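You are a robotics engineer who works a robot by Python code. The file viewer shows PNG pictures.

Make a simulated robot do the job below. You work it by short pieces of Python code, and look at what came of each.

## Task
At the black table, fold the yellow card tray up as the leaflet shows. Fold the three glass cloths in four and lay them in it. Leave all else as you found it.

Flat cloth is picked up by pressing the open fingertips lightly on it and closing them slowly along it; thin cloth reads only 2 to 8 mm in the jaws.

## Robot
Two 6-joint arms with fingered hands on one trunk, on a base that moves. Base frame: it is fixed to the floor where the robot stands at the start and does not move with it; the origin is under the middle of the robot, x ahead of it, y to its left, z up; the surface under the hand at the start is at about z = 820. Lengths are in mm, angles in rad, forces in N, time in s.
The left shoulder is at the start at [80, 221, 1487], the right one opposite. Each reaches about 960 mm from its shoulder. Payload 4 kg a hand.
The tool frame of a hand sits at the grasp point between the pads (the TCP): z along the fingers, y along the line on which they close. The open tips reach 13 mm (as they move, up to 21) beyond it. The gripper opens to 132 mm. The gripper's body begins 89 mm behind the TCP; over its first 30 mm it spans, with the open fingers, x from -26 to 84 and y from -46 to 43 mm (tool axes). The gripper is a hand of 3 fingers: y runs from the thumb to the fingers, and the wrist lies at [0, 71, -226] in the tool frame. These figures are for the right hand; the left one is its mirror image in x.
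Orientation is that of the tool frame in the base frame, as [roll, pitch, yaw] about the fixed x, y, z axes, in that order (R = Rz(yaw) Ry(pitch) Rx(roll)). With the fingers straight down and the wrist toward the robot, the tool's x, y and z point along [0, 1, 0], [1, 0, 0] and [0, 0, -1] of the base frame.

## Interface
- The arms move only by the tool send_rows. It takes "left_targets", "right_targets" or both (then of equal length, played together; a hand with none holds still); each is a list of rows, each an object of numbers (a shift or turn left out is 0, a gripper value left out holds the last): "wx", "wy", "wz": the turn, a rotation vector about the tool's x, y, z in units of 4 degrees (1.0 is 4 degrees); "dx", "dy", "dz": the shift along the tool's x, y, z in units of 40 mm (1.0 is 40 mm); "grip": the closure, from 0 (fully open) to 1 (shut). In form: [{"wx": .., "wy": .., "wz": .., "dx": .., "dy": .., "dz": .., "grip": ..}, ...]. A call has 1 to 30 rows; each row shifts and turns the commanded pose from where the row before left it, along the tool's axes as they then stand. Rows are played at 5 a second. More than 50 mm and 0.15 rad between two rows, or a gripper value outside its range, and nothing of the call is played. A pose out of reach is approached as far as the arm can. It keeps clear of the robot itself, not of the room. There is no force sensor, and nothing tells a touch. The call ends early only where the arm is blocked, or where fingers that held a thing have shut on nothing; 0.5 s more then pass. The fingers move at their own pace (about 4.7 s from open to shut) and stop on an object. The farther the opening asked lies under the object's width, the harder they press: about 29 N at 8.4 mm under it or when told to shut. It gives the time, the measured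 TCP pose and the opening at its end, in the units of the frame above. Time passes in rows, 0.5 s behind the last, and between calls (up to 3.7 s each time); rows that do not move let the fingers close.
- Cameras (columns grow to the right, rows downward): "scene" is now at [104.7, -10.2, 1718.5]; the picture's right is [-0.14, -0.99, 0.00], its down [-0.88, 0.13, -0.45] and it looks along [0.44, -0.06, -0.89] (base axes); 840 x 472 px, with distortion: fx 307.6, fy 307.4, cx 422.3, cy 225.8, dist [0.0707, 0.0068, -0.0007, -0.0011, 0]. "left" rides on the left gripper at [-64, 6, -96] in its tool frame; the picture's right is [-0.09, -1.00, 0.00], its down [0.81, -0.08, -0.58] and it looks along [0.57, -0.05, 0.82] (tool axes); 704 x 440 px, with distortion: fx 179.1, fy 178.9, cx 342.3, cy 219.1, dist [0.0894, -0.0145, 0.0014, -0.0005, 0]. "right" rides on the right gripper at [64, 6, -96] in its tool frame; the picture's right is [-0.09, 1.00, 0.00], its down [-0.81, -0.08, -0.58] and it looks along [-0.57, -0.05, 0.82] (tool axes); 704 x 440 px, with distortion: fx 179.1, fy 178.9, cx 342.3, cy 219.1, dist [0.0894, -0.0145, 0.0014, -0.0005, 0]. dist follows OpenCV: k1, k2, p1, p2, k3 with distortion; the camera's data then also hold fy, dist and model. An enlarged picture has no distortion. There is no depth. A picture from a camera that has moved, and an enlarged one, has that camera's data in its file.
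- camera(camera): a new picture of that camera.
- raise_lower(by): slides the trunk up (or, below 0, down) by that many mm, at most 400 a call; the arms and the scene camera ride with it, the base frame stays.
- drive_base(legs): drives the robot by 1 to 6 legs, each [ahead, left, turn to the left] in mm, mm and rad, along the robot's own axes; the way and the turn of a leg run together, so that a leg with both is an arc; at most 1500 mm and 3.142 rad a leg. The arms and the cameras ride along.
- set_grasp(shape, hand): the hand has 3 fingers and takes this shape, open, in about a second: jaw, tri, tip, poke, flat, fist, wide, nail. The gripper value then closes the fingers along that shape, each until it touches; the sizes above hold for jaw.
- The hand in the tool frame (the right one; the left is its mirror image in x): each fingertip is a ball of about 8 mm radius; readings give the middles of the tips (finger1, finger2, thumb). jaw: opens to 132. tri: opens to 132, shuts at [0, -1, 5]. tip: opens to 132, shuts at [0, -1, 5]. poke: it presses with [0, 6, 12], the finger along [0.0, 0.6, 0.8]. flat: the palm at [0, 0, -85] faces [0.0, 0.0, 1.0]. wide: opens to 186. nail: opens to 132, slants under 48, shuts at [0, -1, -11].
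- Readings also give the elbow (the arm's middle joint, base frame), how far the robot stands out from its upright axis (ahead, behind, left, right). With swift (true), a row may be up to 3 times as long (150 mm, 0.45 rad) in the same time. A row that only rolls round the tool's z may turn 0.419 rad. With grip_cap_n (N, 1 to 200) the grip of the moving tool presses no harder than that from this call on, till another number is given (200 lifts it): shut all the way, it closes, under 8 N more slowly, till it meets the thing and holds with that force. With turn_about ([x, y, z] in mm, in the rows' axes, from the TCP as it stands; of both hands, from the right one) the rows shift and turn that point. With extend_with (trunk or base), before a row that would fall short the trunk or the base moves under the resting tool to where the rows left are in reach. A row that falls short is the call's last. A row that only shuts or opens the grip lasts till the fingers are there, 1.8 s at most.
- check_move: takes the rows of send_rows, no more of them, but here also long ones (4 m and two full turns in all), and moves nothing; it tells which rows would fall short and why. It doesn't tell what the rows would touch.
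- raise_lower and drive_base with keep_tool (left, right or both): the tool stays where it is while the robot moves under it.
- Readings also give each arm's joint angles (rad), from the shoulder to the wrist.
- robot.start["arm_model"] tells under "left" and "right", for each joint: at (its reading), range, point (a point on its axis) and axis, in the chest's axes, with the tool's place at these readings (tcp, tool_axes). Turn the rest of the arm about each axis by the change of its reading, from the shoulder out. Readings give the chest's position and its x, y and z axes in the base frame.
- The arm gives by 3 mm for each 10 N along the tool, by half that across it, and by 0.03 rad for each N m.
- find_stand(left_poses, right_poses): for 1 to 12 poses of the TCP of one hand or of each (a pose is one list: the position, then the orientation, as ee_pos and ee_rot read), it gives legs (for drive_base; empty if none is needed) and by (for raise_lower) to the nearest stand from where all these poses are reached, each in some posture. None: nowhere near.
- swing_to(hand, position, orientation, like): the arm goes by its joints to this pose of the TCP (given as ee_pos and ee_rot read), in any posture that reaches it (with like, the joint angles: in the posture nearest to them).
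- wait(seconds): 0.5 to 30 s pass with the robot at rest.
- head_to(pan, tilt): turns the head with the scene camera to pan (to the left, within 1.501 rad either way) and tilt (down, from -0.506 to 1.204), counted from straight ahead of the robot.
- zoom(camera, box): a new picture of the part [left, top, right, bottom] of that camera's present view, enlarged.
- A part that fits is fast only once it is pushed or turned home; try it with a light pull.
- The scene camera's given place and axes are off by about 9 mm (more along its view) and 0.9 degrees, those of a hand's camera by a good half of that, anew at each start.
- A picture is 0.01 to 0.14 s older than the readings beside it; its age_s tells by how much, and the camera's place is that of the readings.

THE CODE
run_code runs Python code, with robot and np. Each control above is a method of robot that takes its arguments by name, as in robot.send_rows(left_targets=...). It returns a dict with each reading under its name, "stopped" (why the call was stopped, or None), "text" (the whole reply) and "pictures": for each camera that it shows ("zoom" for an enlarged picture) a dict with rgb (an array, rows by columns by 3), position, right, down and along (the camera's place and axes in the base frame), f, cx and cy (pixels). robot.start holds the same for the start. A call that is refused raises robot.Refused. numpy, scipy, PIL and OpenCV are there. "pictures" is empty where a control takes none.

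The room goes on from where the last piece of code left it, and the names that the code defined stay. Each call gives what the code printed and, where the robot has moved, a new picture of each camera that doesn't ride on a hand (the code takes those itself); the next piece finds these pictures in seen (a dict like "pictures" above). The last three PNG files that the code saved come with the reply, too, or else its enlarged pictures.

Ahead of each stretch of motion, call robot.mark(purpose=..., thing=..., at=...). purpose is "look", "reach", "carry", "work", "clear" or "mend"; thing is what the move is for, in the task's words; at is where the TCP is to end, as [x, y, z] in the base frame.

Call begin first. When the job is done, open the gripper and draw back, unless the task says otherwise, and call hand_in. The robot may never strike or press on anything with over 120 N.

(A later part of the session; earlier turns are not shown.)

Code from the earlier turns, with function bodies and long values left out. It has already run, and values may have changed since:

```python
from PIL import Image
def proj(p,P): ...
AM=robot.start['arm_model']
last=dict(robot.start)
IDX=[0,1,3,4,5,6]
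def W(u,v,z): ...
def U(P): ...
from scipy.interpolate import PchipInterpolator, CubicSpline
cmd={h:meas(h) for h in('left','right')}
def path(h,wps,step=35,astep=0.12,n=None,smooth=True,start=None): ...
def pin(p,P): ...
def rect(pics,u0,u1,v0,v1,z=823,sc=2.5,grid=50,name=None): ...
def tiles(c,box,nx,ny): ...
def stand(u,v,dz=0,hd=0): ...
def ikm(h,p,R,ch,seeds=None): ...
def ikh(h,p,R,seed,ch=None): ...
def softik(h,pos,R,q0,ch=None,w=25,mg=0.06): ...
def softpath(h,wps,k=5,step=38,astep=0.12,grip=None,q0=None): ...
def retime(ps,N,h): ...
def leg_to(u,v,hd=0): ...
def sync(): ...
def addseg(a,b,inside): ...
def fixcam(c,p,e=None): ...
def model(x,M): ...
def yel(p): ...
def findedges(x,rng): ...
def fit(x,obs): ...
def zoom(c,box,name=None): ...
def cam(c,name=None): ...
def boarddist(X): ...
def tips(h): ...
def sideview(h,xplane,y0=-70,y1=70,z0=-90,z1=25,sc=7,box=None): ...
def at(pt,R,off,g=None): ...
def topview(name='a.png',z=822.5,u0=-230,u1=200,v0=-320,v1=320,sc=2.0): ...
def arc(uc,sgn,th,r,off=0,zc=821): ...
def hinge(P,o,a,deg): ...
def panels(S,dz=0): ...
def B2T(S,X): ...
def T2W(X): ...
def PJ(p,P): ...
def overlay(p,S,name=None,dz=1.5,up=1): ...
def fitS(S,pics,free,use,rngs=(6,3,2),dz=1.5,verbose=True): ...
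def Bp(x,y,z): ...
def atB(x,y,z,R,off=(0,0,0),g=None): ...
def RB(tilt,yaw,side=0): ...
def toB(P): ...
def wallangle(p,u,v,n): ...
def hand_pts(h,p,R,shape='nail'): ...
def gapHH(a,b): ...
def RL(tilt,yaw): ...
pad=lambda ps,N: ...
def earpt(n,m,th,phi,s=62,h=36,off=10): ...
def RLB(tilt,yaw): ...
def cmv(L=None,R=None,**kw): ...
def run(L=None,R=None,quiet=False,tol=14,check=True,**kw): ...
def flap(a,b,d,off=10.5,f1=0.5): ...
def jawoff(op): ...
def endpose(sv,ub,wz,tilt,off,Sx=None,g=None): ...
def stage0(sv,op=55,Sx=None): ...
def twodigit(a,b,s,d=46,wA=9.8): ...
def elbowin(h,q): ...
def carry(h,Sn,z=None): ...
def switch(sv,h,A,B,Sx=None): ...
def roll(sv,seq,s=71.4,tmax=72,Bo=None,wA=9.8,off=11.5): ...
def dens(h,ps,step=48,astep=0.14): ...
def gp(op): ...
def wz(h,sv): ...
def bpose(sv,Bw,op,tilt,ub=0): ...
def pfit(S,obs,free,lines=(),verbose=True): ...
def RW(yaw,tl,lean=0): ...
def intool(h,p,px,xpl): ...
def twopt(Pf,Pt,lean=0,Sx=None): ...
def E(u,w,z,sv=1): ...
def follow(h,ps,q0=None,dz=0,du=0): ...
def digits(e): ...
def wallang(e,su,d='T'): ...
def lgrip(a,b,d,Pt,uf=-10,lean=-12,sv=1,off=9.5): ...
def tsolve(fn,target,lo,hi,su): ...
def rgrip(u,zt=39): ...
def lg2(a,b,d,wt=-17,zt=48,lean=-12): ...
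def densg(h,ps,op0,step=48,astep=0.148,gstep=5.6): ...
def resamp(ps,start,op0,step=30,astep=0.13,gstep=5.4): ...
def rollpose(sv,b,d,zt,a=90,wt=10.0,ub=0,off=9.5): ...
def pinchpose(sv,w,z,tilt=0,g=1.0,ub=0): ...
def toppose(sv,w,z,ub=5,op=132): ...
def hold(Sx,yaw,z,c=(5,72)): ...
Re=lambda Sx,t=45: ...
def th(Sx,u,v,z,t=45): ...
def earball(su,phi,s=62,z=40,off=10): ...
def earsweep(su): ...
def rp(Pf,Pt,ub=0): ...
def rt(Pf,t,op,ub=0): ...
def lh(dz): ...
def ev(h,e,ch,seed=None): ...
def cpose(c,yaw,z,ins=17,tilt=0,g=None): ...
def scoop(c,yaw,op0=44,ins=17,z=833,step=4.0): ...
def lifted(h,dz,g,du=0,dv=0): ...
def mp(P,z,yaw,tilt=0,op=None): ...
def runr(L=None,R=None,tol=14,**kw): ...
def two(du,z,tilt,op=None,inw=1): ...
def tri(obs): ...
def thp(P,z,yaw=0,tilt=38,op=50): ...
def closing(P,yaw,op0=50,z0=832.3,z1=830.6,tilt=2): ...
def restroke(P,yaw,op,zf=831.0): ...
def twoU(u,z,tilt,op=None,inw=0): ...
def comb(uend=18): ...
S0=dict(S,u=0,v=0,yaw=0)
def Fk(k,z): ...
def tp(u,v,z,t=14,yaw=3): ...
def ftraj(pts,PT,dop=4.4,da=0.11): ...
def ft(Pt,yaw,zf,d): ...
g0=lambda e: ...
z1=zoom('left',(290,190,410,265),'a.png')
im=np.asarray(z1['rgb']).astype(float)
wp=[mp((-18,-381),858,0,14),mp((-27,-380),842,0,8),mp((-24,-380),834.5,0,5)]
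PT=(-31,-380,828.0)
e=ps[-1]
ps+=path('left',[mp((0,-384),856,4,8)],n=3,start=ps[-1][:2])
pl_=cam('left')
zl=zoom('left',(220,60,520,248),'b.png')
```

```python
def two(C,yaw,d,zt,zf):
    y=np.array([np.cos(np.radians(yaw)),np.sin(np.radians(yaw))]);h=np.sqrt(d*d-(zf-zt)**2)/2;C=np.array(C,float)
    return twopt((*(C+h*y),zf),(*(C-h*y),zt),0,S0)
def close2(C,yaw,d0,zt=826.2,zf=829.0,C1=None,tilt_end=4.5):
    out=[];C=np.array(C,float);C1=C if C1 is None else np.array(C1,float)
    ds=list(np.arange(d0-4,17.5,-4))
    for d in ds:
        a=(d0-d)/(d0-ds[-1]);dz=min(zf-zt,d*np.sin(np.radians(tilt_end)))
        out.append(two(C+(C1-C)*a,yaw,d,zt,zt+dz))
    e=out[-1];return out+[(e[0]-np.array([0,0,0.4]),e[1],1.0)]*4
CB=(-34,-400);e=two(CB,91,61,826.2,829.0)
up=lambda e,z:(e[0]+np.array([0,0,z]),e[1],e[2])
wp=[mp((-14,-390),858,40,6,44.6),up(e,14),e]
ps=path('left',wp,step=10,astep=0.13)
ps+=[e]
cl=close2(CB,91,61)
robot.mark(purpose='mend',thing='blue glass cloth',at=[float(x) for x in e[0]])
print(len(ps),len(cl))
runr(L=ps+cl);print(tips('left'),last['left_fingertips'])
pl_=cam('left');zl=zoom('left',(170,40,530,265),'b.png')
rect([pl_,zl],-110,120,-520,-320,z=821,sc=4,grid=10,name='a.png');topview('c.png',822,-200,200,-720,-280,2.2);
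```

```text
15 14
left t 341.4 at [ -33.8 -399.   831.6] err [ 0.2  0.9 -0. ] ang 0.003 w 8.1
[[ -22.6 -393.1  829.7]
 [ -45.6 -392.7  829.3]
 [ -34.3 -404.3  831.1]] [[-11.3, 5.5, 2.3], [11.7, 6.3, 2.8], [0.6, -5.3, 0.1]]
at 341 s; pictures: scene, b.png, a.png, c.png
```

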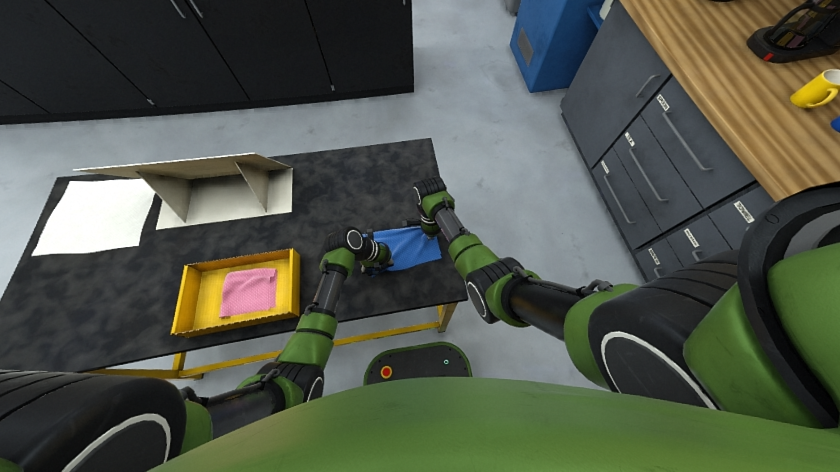

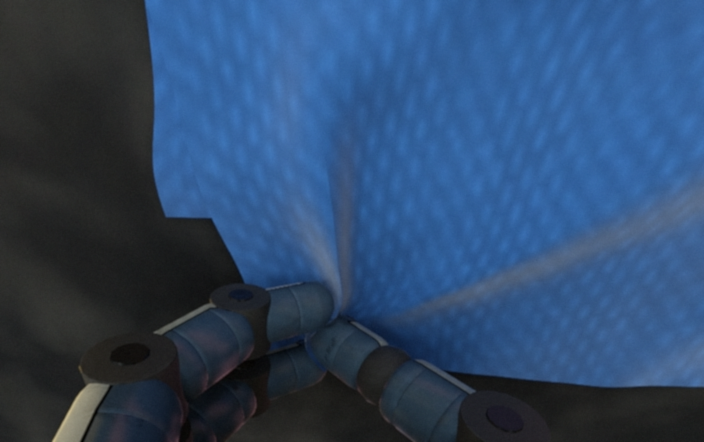

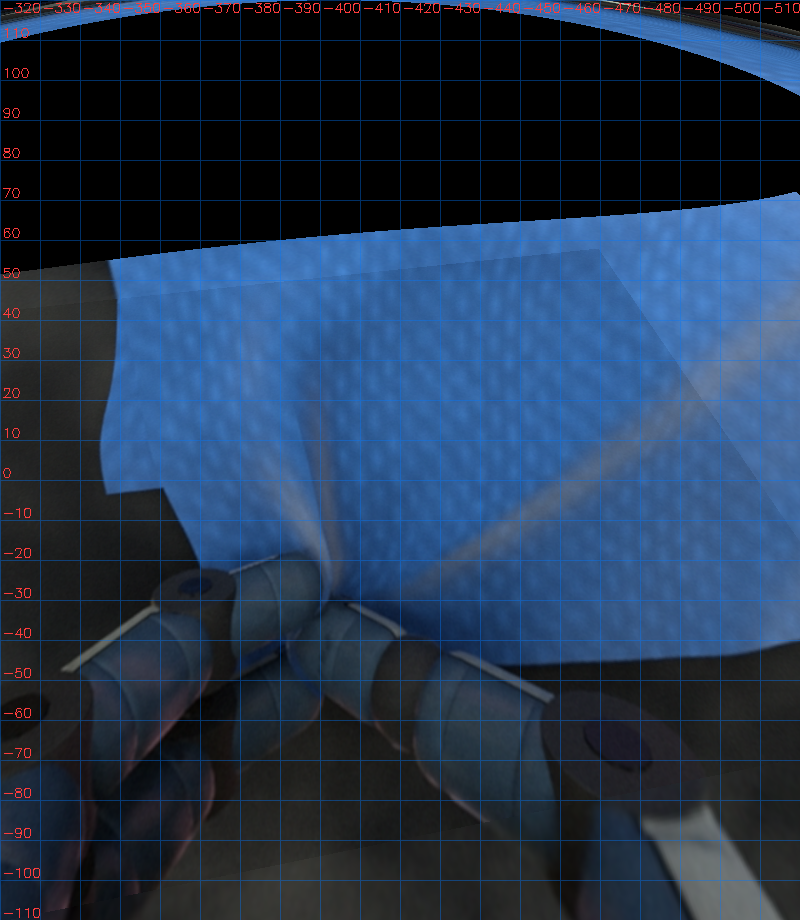

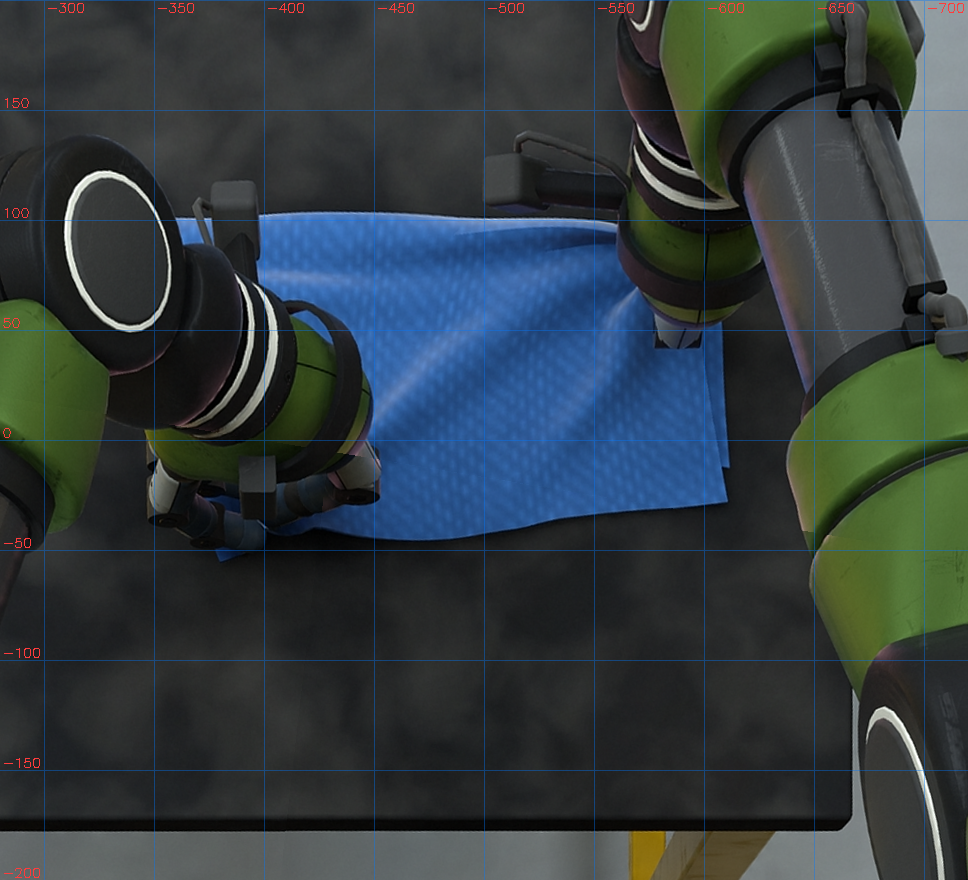

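```python
wp=[mp((-30,-400),846,91,4),mp((-8,-404),876,91,4),mp((30,-410),903,91,4)]
ps=path('left',wp,step=14,astep=0.08)
robot.mark(purpose='mend',thing='blue glass cloth',at=[float(x) for x in ps[-1][0]])
runr(L=ps);print(tips('left'),last['left_fingertips'])
pl_=cam('left','b.png');zl=zoom('left',(170,40,530,265))
rect([pl_,zl],-110,120,-520,-320,z=821,sc=4,grid=10,name='a.png');topview('c.png',822,-200,200,-720,-280,2.2);
```

```text
left t 343.6 at [  30.3 -409.4  902.6] err [ 0.3  0.6 -0.4] ang 0.005 w 7.9
[[  41.5 -403.6  900.7]
 [  18.5 -403.2  900.2]
 [  29.8 -414.7  902.1]] [[-11.3, 5.5, 2.3], [11.7, 6.3, 2.8], [0.6, -5.3, 0.1]]
at 344 s; pictures: scene, b.png, a.png, c.png
```

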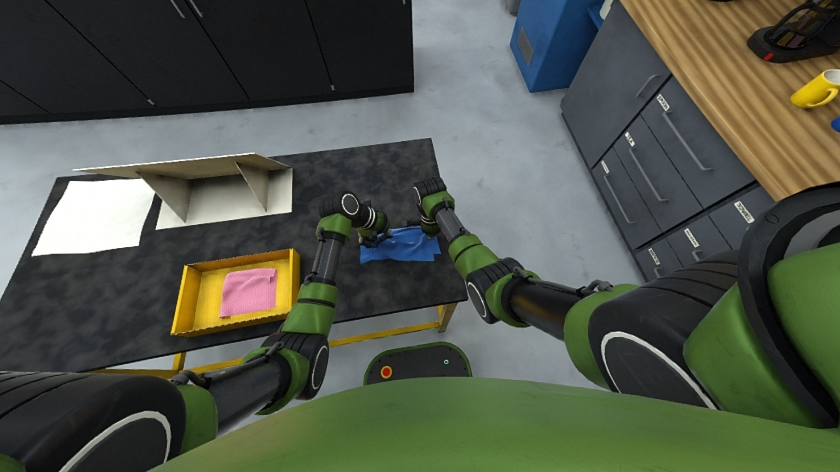

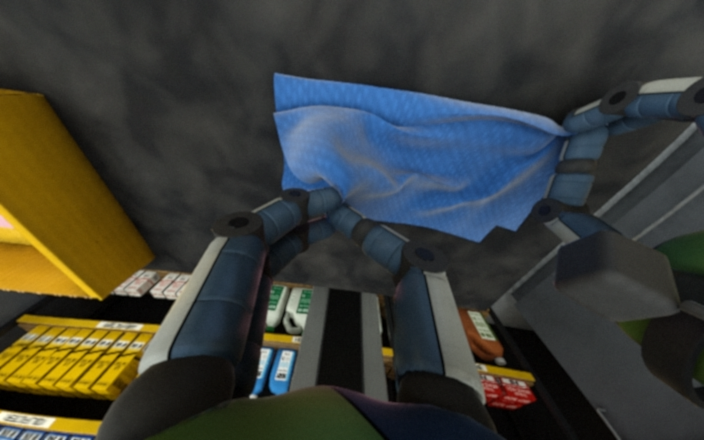

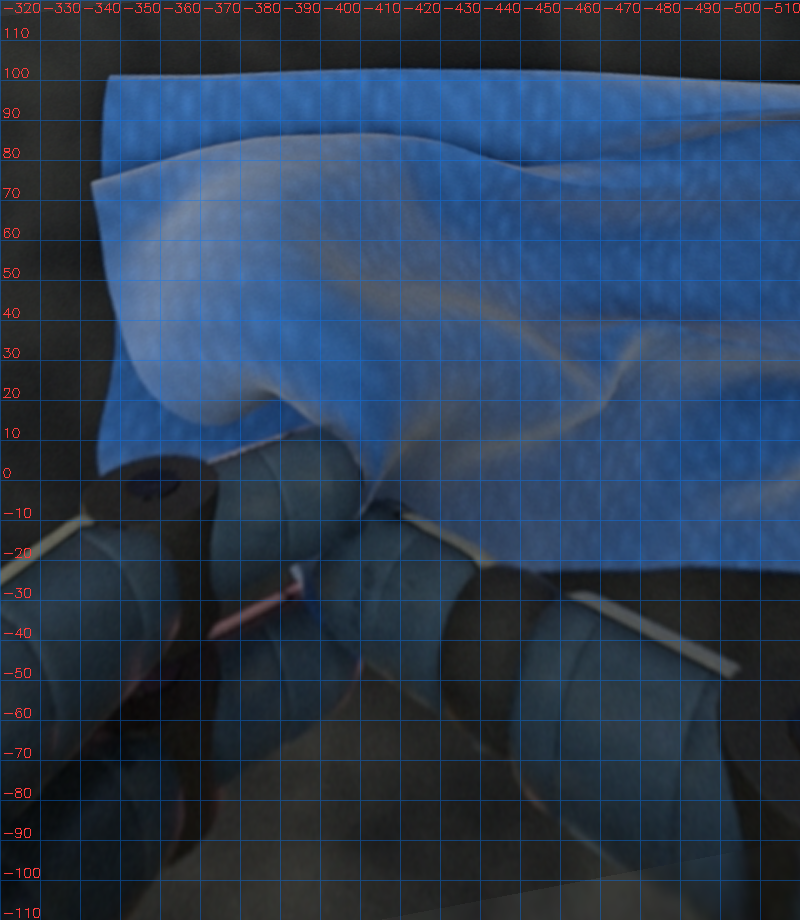

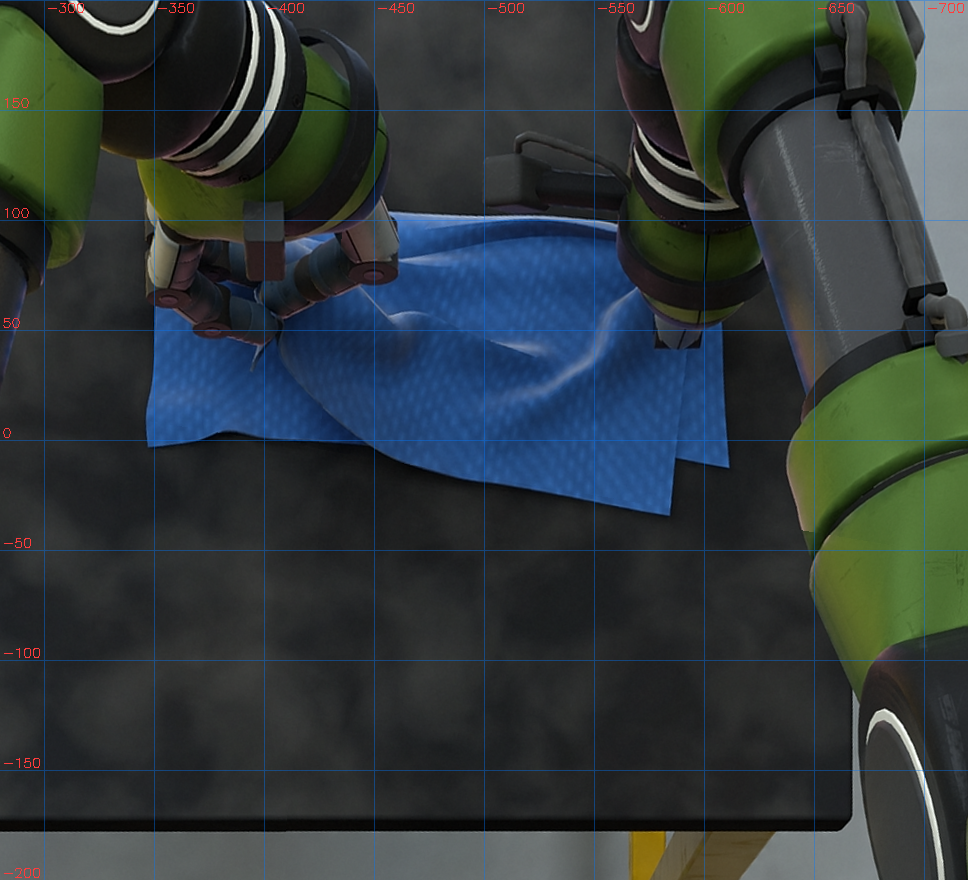

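```python
wp=[mp((62,-420),926,91,4),mp((98,-426),944,91,4)]
a=hand_pts('left',wp[-1][0],wp[-1][1],'jaw');b=hand_pts('right',*cmd['right'],'jaw');print(gapHH(a,b))
ps=path('left',wp,step=15,astep=0.08)
robot.mark(purpose='mend',thing='blue glass cloth',at=[float(x) for x in ps[-1][0]])
runr(L=ps)
pl_=cam('left');zl=zoom('left',(230,60,590,285),'b.png')
rect([pl_,zl],-70,170,-640,-320,z=821,sc=3,grid=20,name='a.png');topview('c.png',822,-200,200,-720,-280,2.2);
```

```text
16.26758788527767
left t 345.5 at [  98.2 -426.2  943.7] err [ 0.2 -0.2 -0.3] ang 0.004 w 7.9
at 346 s; pictures: scene, b.png, a.png, c.png
```

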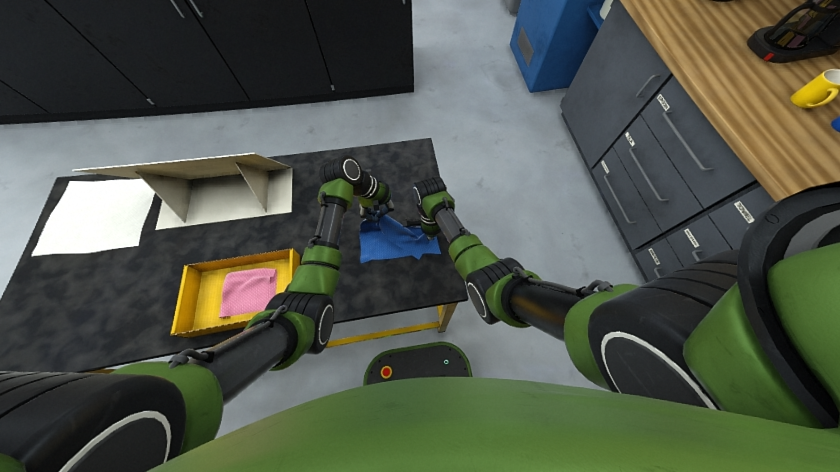

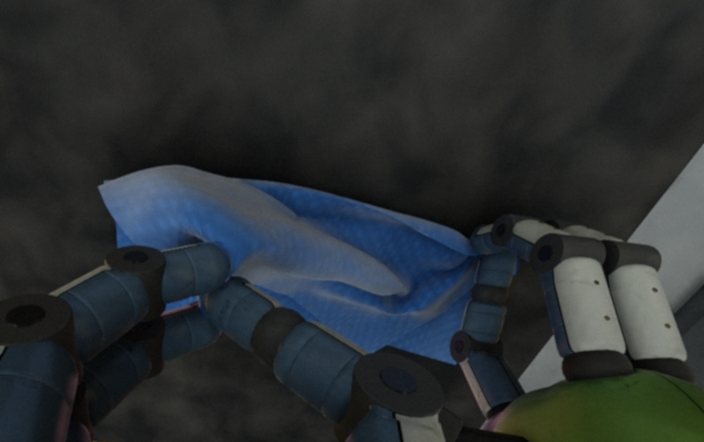

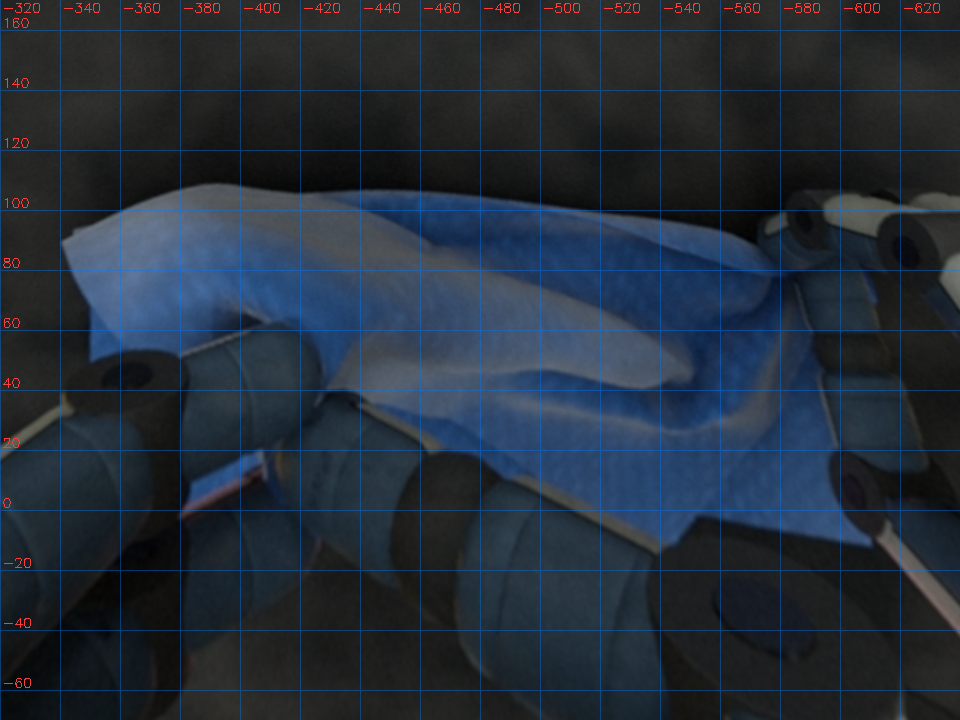

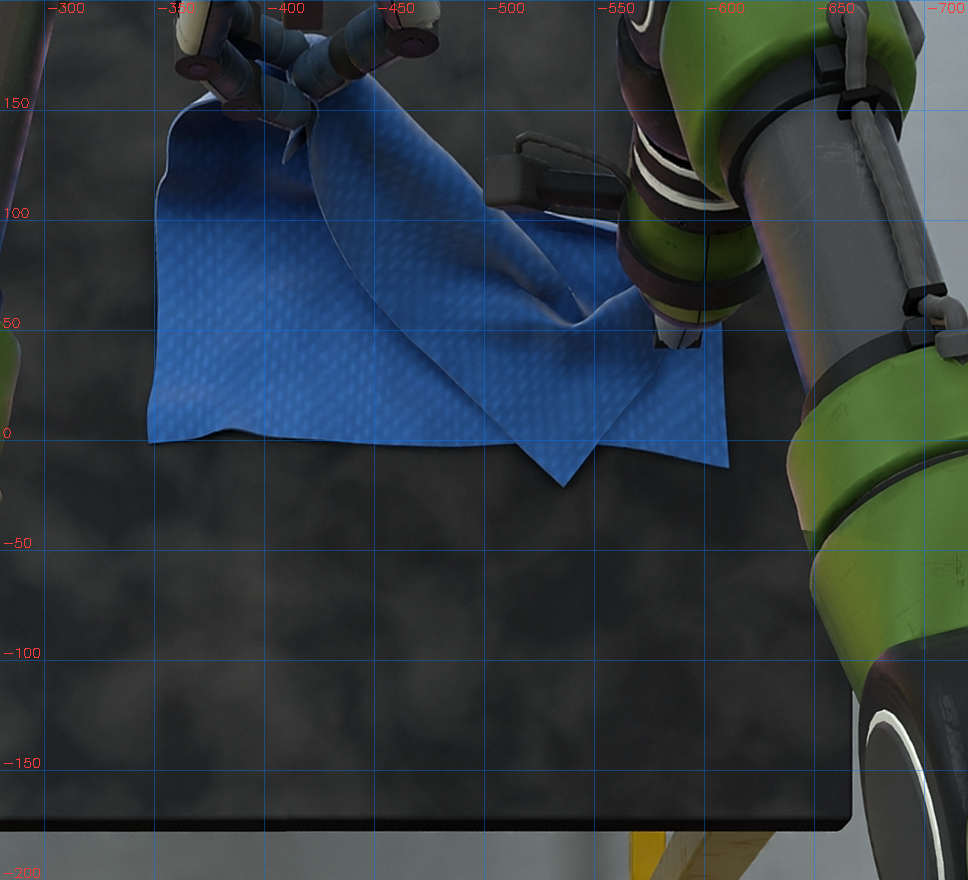

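```python
t0=tips('right')[2];print(t0)
YR=-8
rel=[thp((t0[0]-2,t0[1]),z,0.5,21,op) for op,z in[(16,836.5),(22,837),(28,838),(34,841),(40,847),(40,855)]]
wp=[thp((45,-568),858,-3,26,40),thp((-2,-541),846,YR,30,40),thp((-11,-536),835.5,YR,30,40)]
ps=rel+path('right',wp,step=18,astep=0.1,start=rel[-1][:2])
a=hand_pts('left',*cmd['left'],'jaw');print(min(gapHH(a,hand_pts('right',p,R,'jaw')) for p,R,g in ps))
robot.mark(purpose='mend',thing='blue glass cloth',at=[float(x) for x in ps[-1][0]])
runr(R=ps);print(tips('right'),last['right_fingertips'])
pr_=cam('right');zr=zoom('right',(170,100,450,275),'b.png')
rect([pr_,zr],-70,110,-640,-440,z=821,sc=4,grid=10,name='a.png');topview('c.png',822,-200,200,-720,-280,2.2);
```

```text
[  84.8 -582.3  838.9]
0.6061983802519535
right t 348.6 at [  11.5 -539.   854.1] err [0.1 0.2 0.4] ang 0.005 w 39.4
[[  40.  -531.1  862.7]
 [  36.6 -555.2  862.6]
 [ -11.3 -535.4  836.4]] [[11.8, 27.9, 6.0], [-12.5, 27.8, 6.1], [0.3, -28.8, 3.9]]
at 349 s; pictures: scene, b.png, a.png, c.png
```

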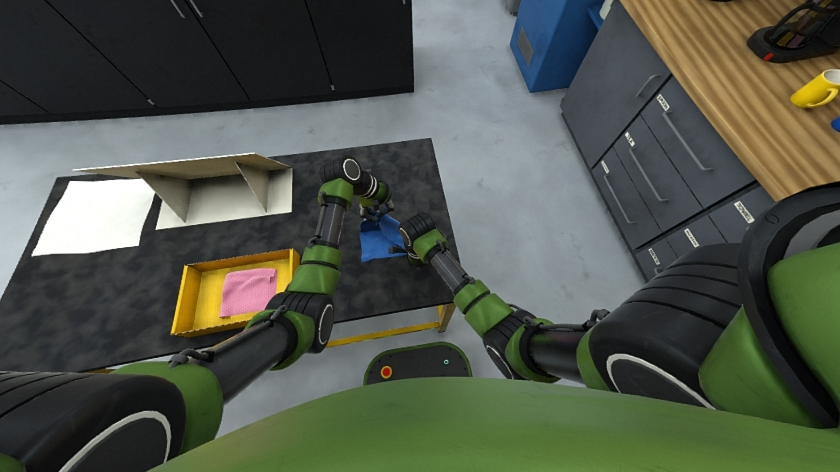

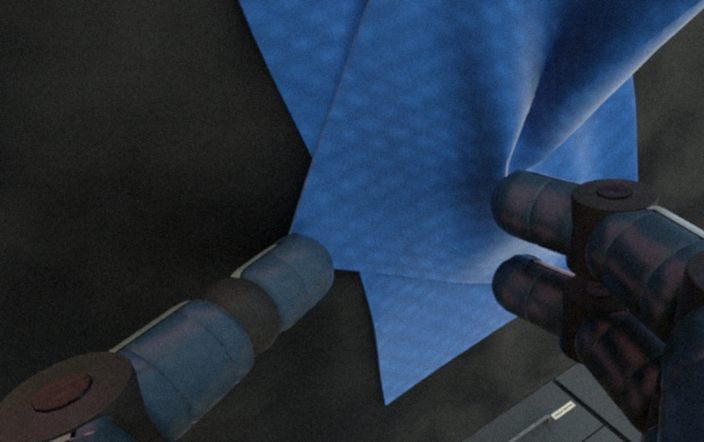

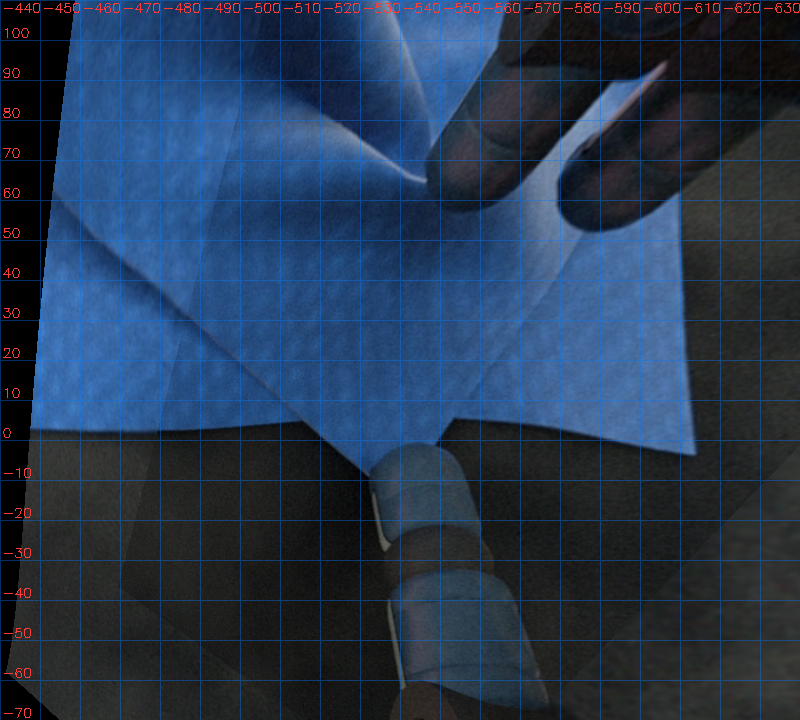

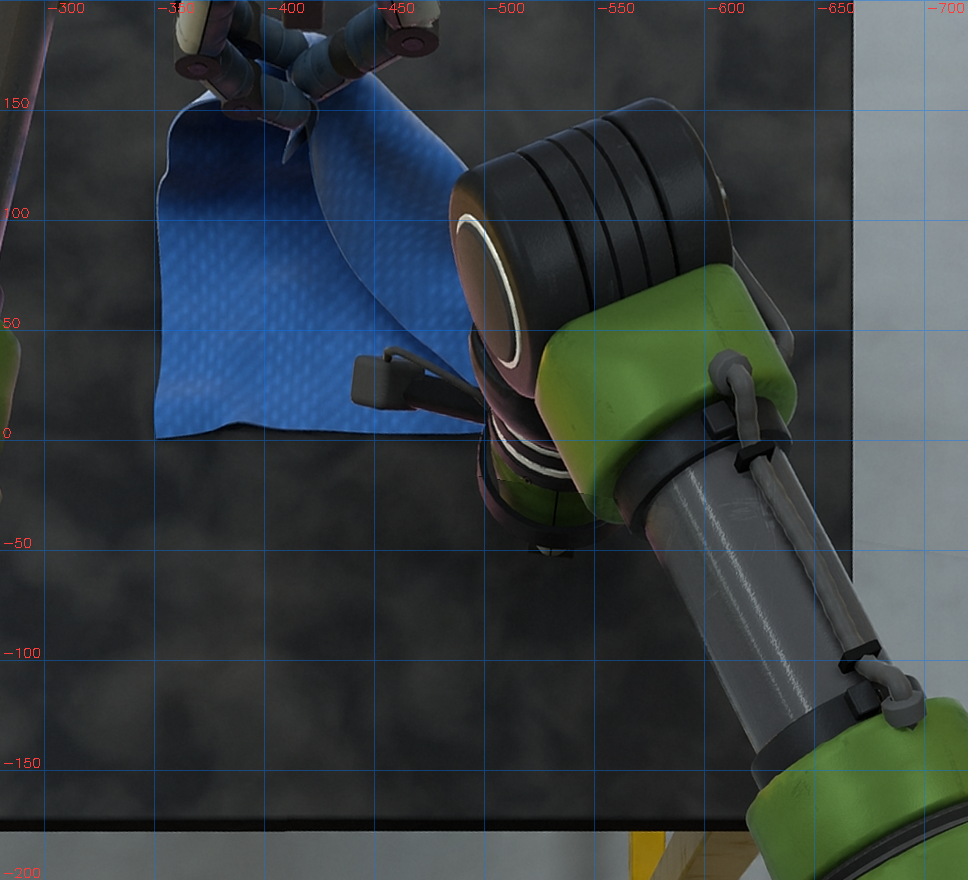

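```python
wp=[mp((116,-426),922,91,4),mp((108,-424),905,91,4),mp((62,-420),878,91,4),mp((18,-417),850,91,4),mp((5,-416),838,91,4)]
pl=path('left',wp,step=10,astep=0.08)
cur=np.array([(-4.5,-539),(-13,-548),(-17,-566),(-17,-590),(-13,-606)],float);s=np.r_[0,np.cumsum(np.linalg.norm(np.diff(cur,axis=0),axis=1))];fc=PchipInterpolator(s,cur)
ss=np.linspace(0,s[-1],200);C=fc(ss);pr=[];k0=0
for p,R,g in pl:
    P=U(p)+np.array([0,-5,-5]);d=np.linalg.norm(np.c_[C,np.full(200,823)]-P,axis=1);ok=np.where(d<=187)[0]
    k=max(k0,ok.max() if len(ok) else 0);k=min(k,k0+22);k0=k
    pr.append(g0(thp(C[k],826.3,YR,30,40)))
    print(np.round(U(p)),np.round(C[k]),round(d[k]),round(gapHH(hand_pts('left',p,R,'jaw'),hand_pts('right',pr[-1][0],pr[-1][1],'jaw'))))
pre=[g0(thp((-5,-539),831,YR,30,40)),g0(thp((-4.5,-539),826.3,YR,30,40))]
PLs=[(cmd['left'][0],cmd['left'][1],None)]*2+pl;PRs=pre+pr
print(cmv(PLs,PRs))
```

```text
[ 108. -426.  937.] [  -4. -539.] 190 45
[ 114. -426.  930.] [  -4. -539.] 190 45
[ 116. -426.  922.] [  -4. -539.] 187 44
[ 113. -425.  913.] [  -9. -543.] 187 43
[ 108. -424.  905.] [ -13. -549.] 187 45
[ 102. -423.  899.] [ -15. -555.] 187 48
[  94. -422.  894.] [ -17. -562.] 187 52
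[  85. -422.  890.] [ -17. -570.] 187 58
[  76. -421.  885.] [ -17. -577.] 187 65
[  67. -420.  881.] [ -17. -584.] 187 71
[  59. -420.  876.] [ -17. -589.] 187 68
[  51. -419.  871.] [ -17. -593.] 187 63
[  43. -419.  866.] [ -16. -597.] 187 60
[  34. -418.  861.] [ -15. -600.] 187 56
[  27. -418.  856.] [ -14. -603.] 187 55
[  19. -417.  851.] [ -13. -605.] 187 54
[  12. -417.  845.] [ -13. -606.] 187 54
[   5. -416.  838.] [ -13. -606.] 186 52
(True, 'every row is in reach')
at 349 s; pictures: scene
```

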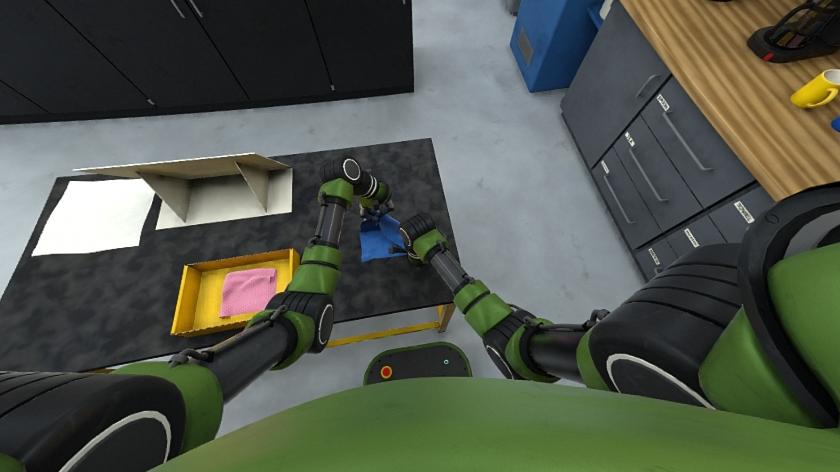

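```python
robot.mark(purpose='mend',thing='blue glass cloth',at=[float(x) for x in PLs[-1][0]])
runr(L=PLs[:12],R=PRs[:12]);print(tips('right'))
pl_=cam('left');zl=zoom('left',(200,10,600,260),'b.png')
pr_=cam('right');zr=zoom('right',(150,40,500,259),'a.png');topview('c.png',822,-200,200,-720,-280,2.2);
```

```text
left t 351.5 at [  66.9 -419.7  880.8] err [-0.4  0.7 -0.2] ang 0.005 w 7.9
right t 351.5 at [   6.7 -584.6  848.8] err [1.3 2.1 4.3] ang 0.006 w 39.2
[[  35.2 -576.8  857.6]
 [  31.8 -600.9  857.3]
 [ -16.  -581.   831. ]]
at 352 s; pictures: scene, b.png, a.png, c.png
```

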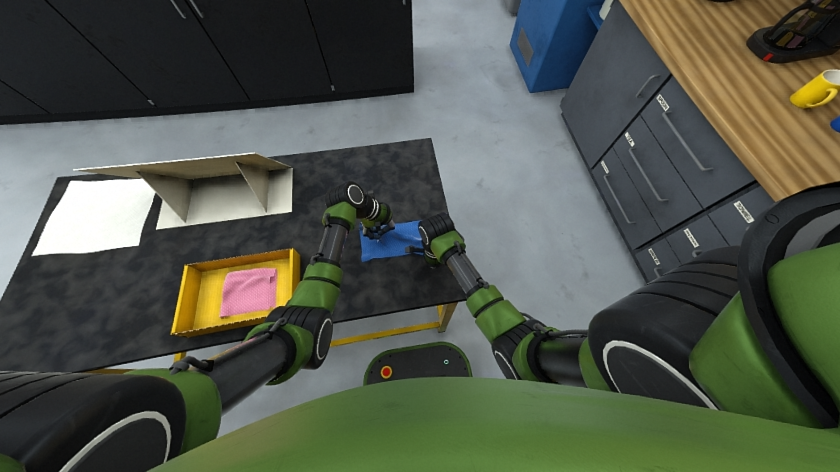

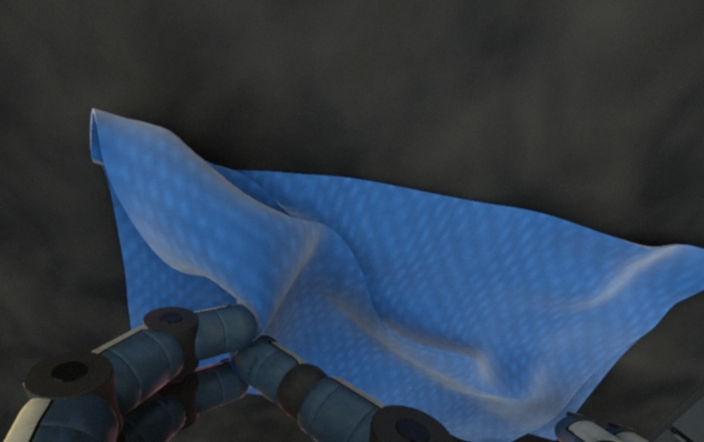

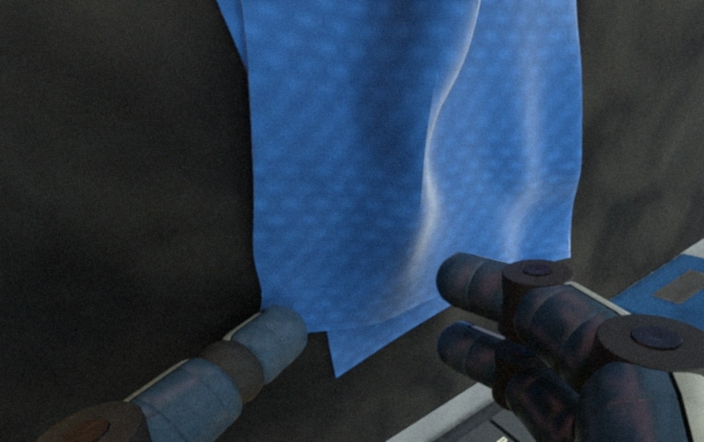

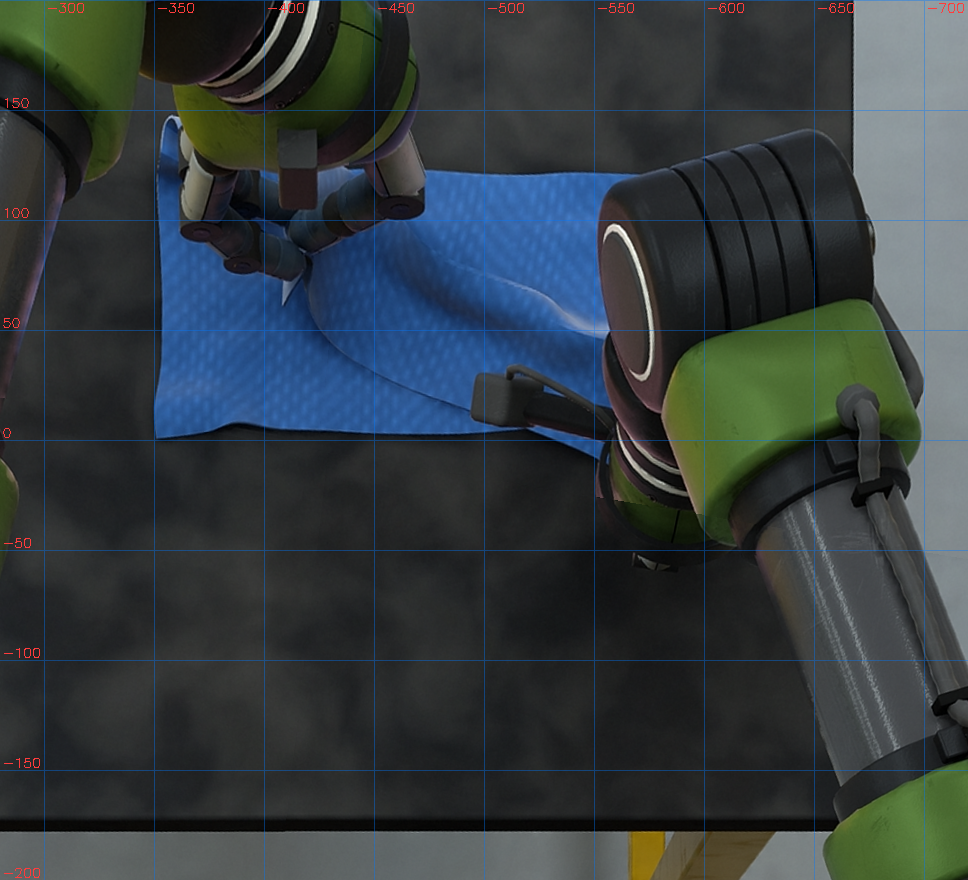

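```python
wp=[mp((25,-410),866,91,4),mp((0,-402),856,91,4),mp((2,-410),845,91,5),mp((5,-417),837,91,6)]
pl=path('left',wp,step=9,astep=0.08)
pr=[];k0=int(np.argmin(np.linalg.norm(C-np.array([-17,-584]),axis=1)))
for p,R,g in pl:
    P=U(p)+np.array([0,-5,-5]);d=np.linalg.norm(np.c_[C,np.full(200,823)]-P,axis=1);ok=np.where(d<=188)[0]
    k=max(k0,ok.max() if len(ok) else 0);k=min(k,k0+22);k0=k
    pr.append(g0(thp(C[k],826.6,YR,30,40)))
    print(np.round(U(p)),np.round(C[k]),round(d[k]),round(gapHH(hand_pts('left',p,R,'jaw'),hand_pts('right',pr[-1][0],pr[-1][1],'jaw'))))
assert min(gapHH(hand_pts('left',a[0],a[1],'jaw'),hand_pts('right',b[0],b[1],'jaw')) for a,b in zip(pl,pr))>12
robot.mark(purpose='mend',thing='blue glass cloth',at=[float(x) for x in pl[-1][0]])
runr(L=pl,R=pr);print(tips('right'))
pl_=cam('left');zl=zoom('left',(170,40,530,265),'b.png')
pr_=cam('right');zr=zoom('right',(150,40,500,259),'a.png');topview('c.png',822,-200,200,-720,-280,2.2);
```

```text
[  59. -419.  878.] [ -17. -588.] 188 68
[  51. -417.  875.] [ -17. -590.] 188 62
[  42. -415.  872.] [ -17. -592.] 188 58
[  34. -413.  869.] [ -17. -594.] 188 54
[  26. -410.  866.] [ -17. -594.] 188 51
[  17. -407.  863.] [ -17. -594.] 188 48
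[   6. -404.  861.] [ -17. -594.] 189 46
[   0. -402.  857.] [ -17. -594.] 190 47
[   1. -405.  851.] [ -16. -596.] 188 49
[   2. -411.  843.] [ -14. -603.] 188 51
[   5. -417.  837.] [ -13. -606.] 185 47
left t 354.4 at [   4.1 -416.1  836.7] err [-0.9  0.9 -0.3] ang 0.005 w 7.7
right t 354.4 at [  10.1 -607.8  848.8] err [0.7 1.4 4. ] ang 0.006 w 39.4
[[  38.7 -600.   857.6]
 [  35.2 -624.   857.3]
 [ -12.7 -604.1  831.1]]
at 355 s; pictures: scene, b.png, a.png, c.png
```

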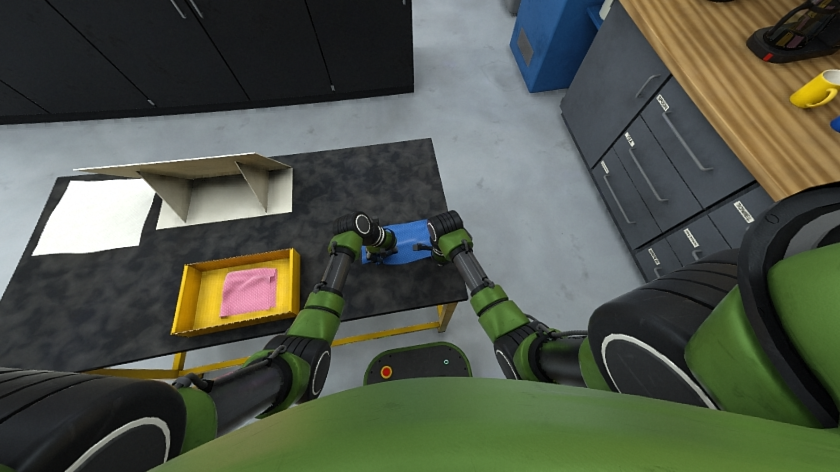

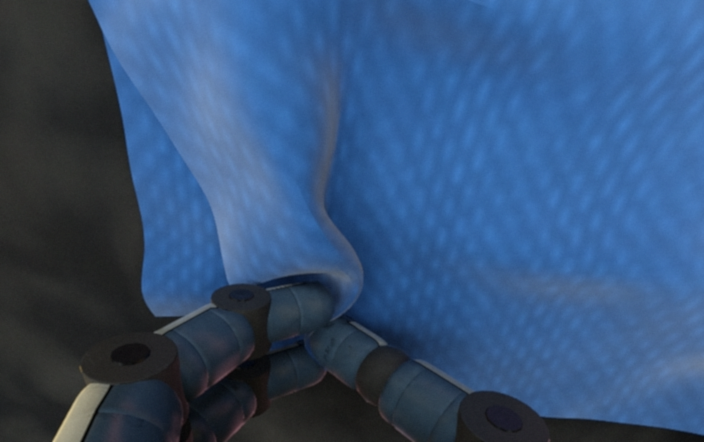

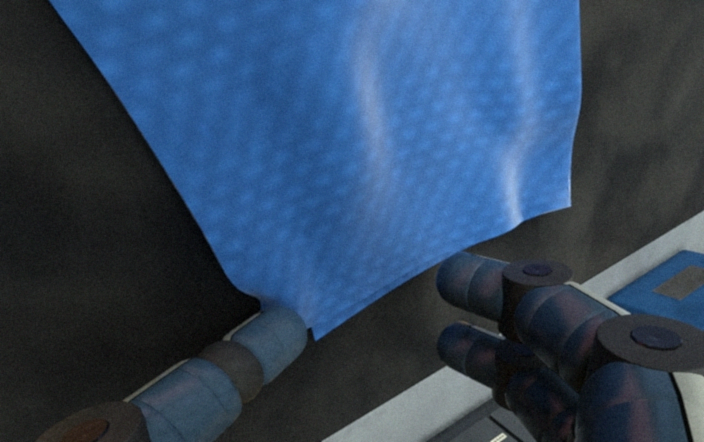

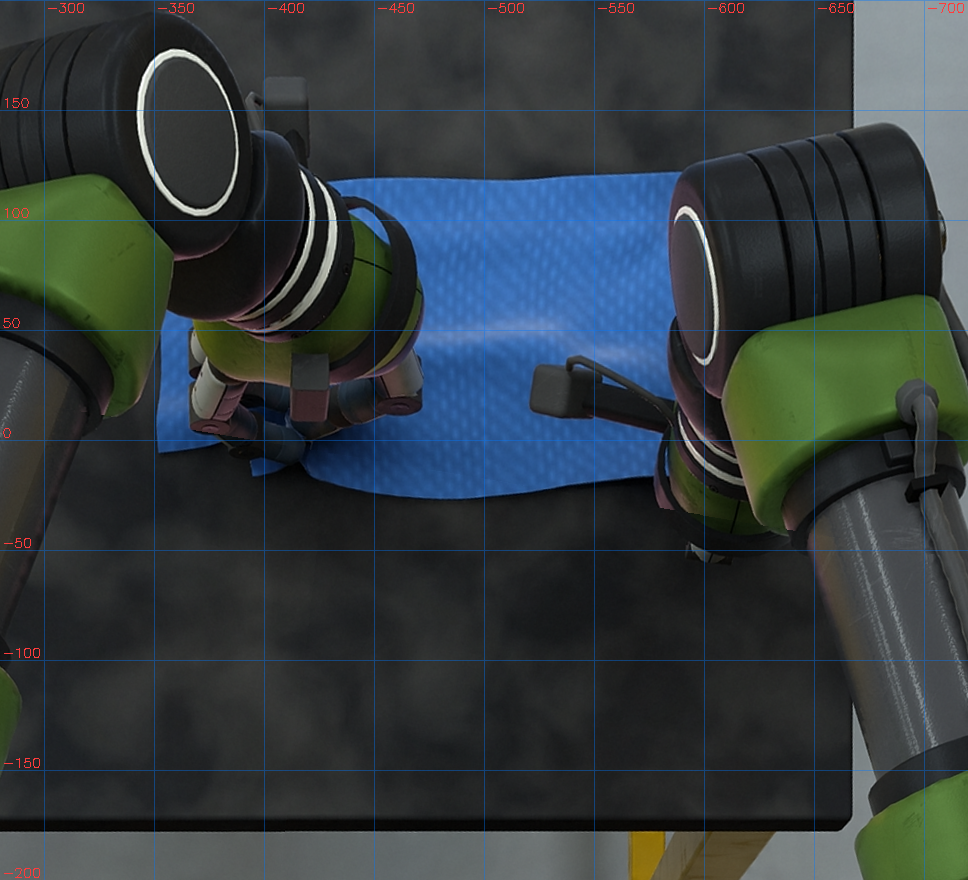

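```python
PT=(4,-421.5,829.8)
ps=[ft(PT,91,831.8,d) for d in np.arange(22,74,5.0)]
e=ps[-1];ps+=[up(e,1)]
ps+=path('left',[up(e,12),mp((22,-410),868,91,4)],step=12,start=ps[-1][:2])
n=len(ps)
pr=[(cmd['right'][0],cmd['right'][1],None)]*10
pr+=path('right',[g0(thp((-13,-607),840,YR,30,40)),g0(thp((-30,-650),900,YR,34,40))],n=7)
robot.mark(purpose='clear',thing='blue glass cloth',at=[float(x) for x in ps[-1][0]])
runr(L=ps,R=pr)
pl_=cam('left');zl=zoom('left',(170,40,600,309),'b.png')
rect([pl_,zl],-70,150,-640,-320,z=822,sc=3,grid=20,name='a.png');topview('c.png',822,-200,200,-720,-280,2.2);
```

```text
left t 358.5 at [  22.4 -410.1  867.9] err [ 0.4 -0.1 -0.1] ang 0.004 w 54.8
right t 358.5 at [  -8.3 -653.4  920.2] err [ 0.6 -0.4  0.4] ang 0.006 w 39.2
at 359 s; pictures: scene, b.png, a.png, c.png
```

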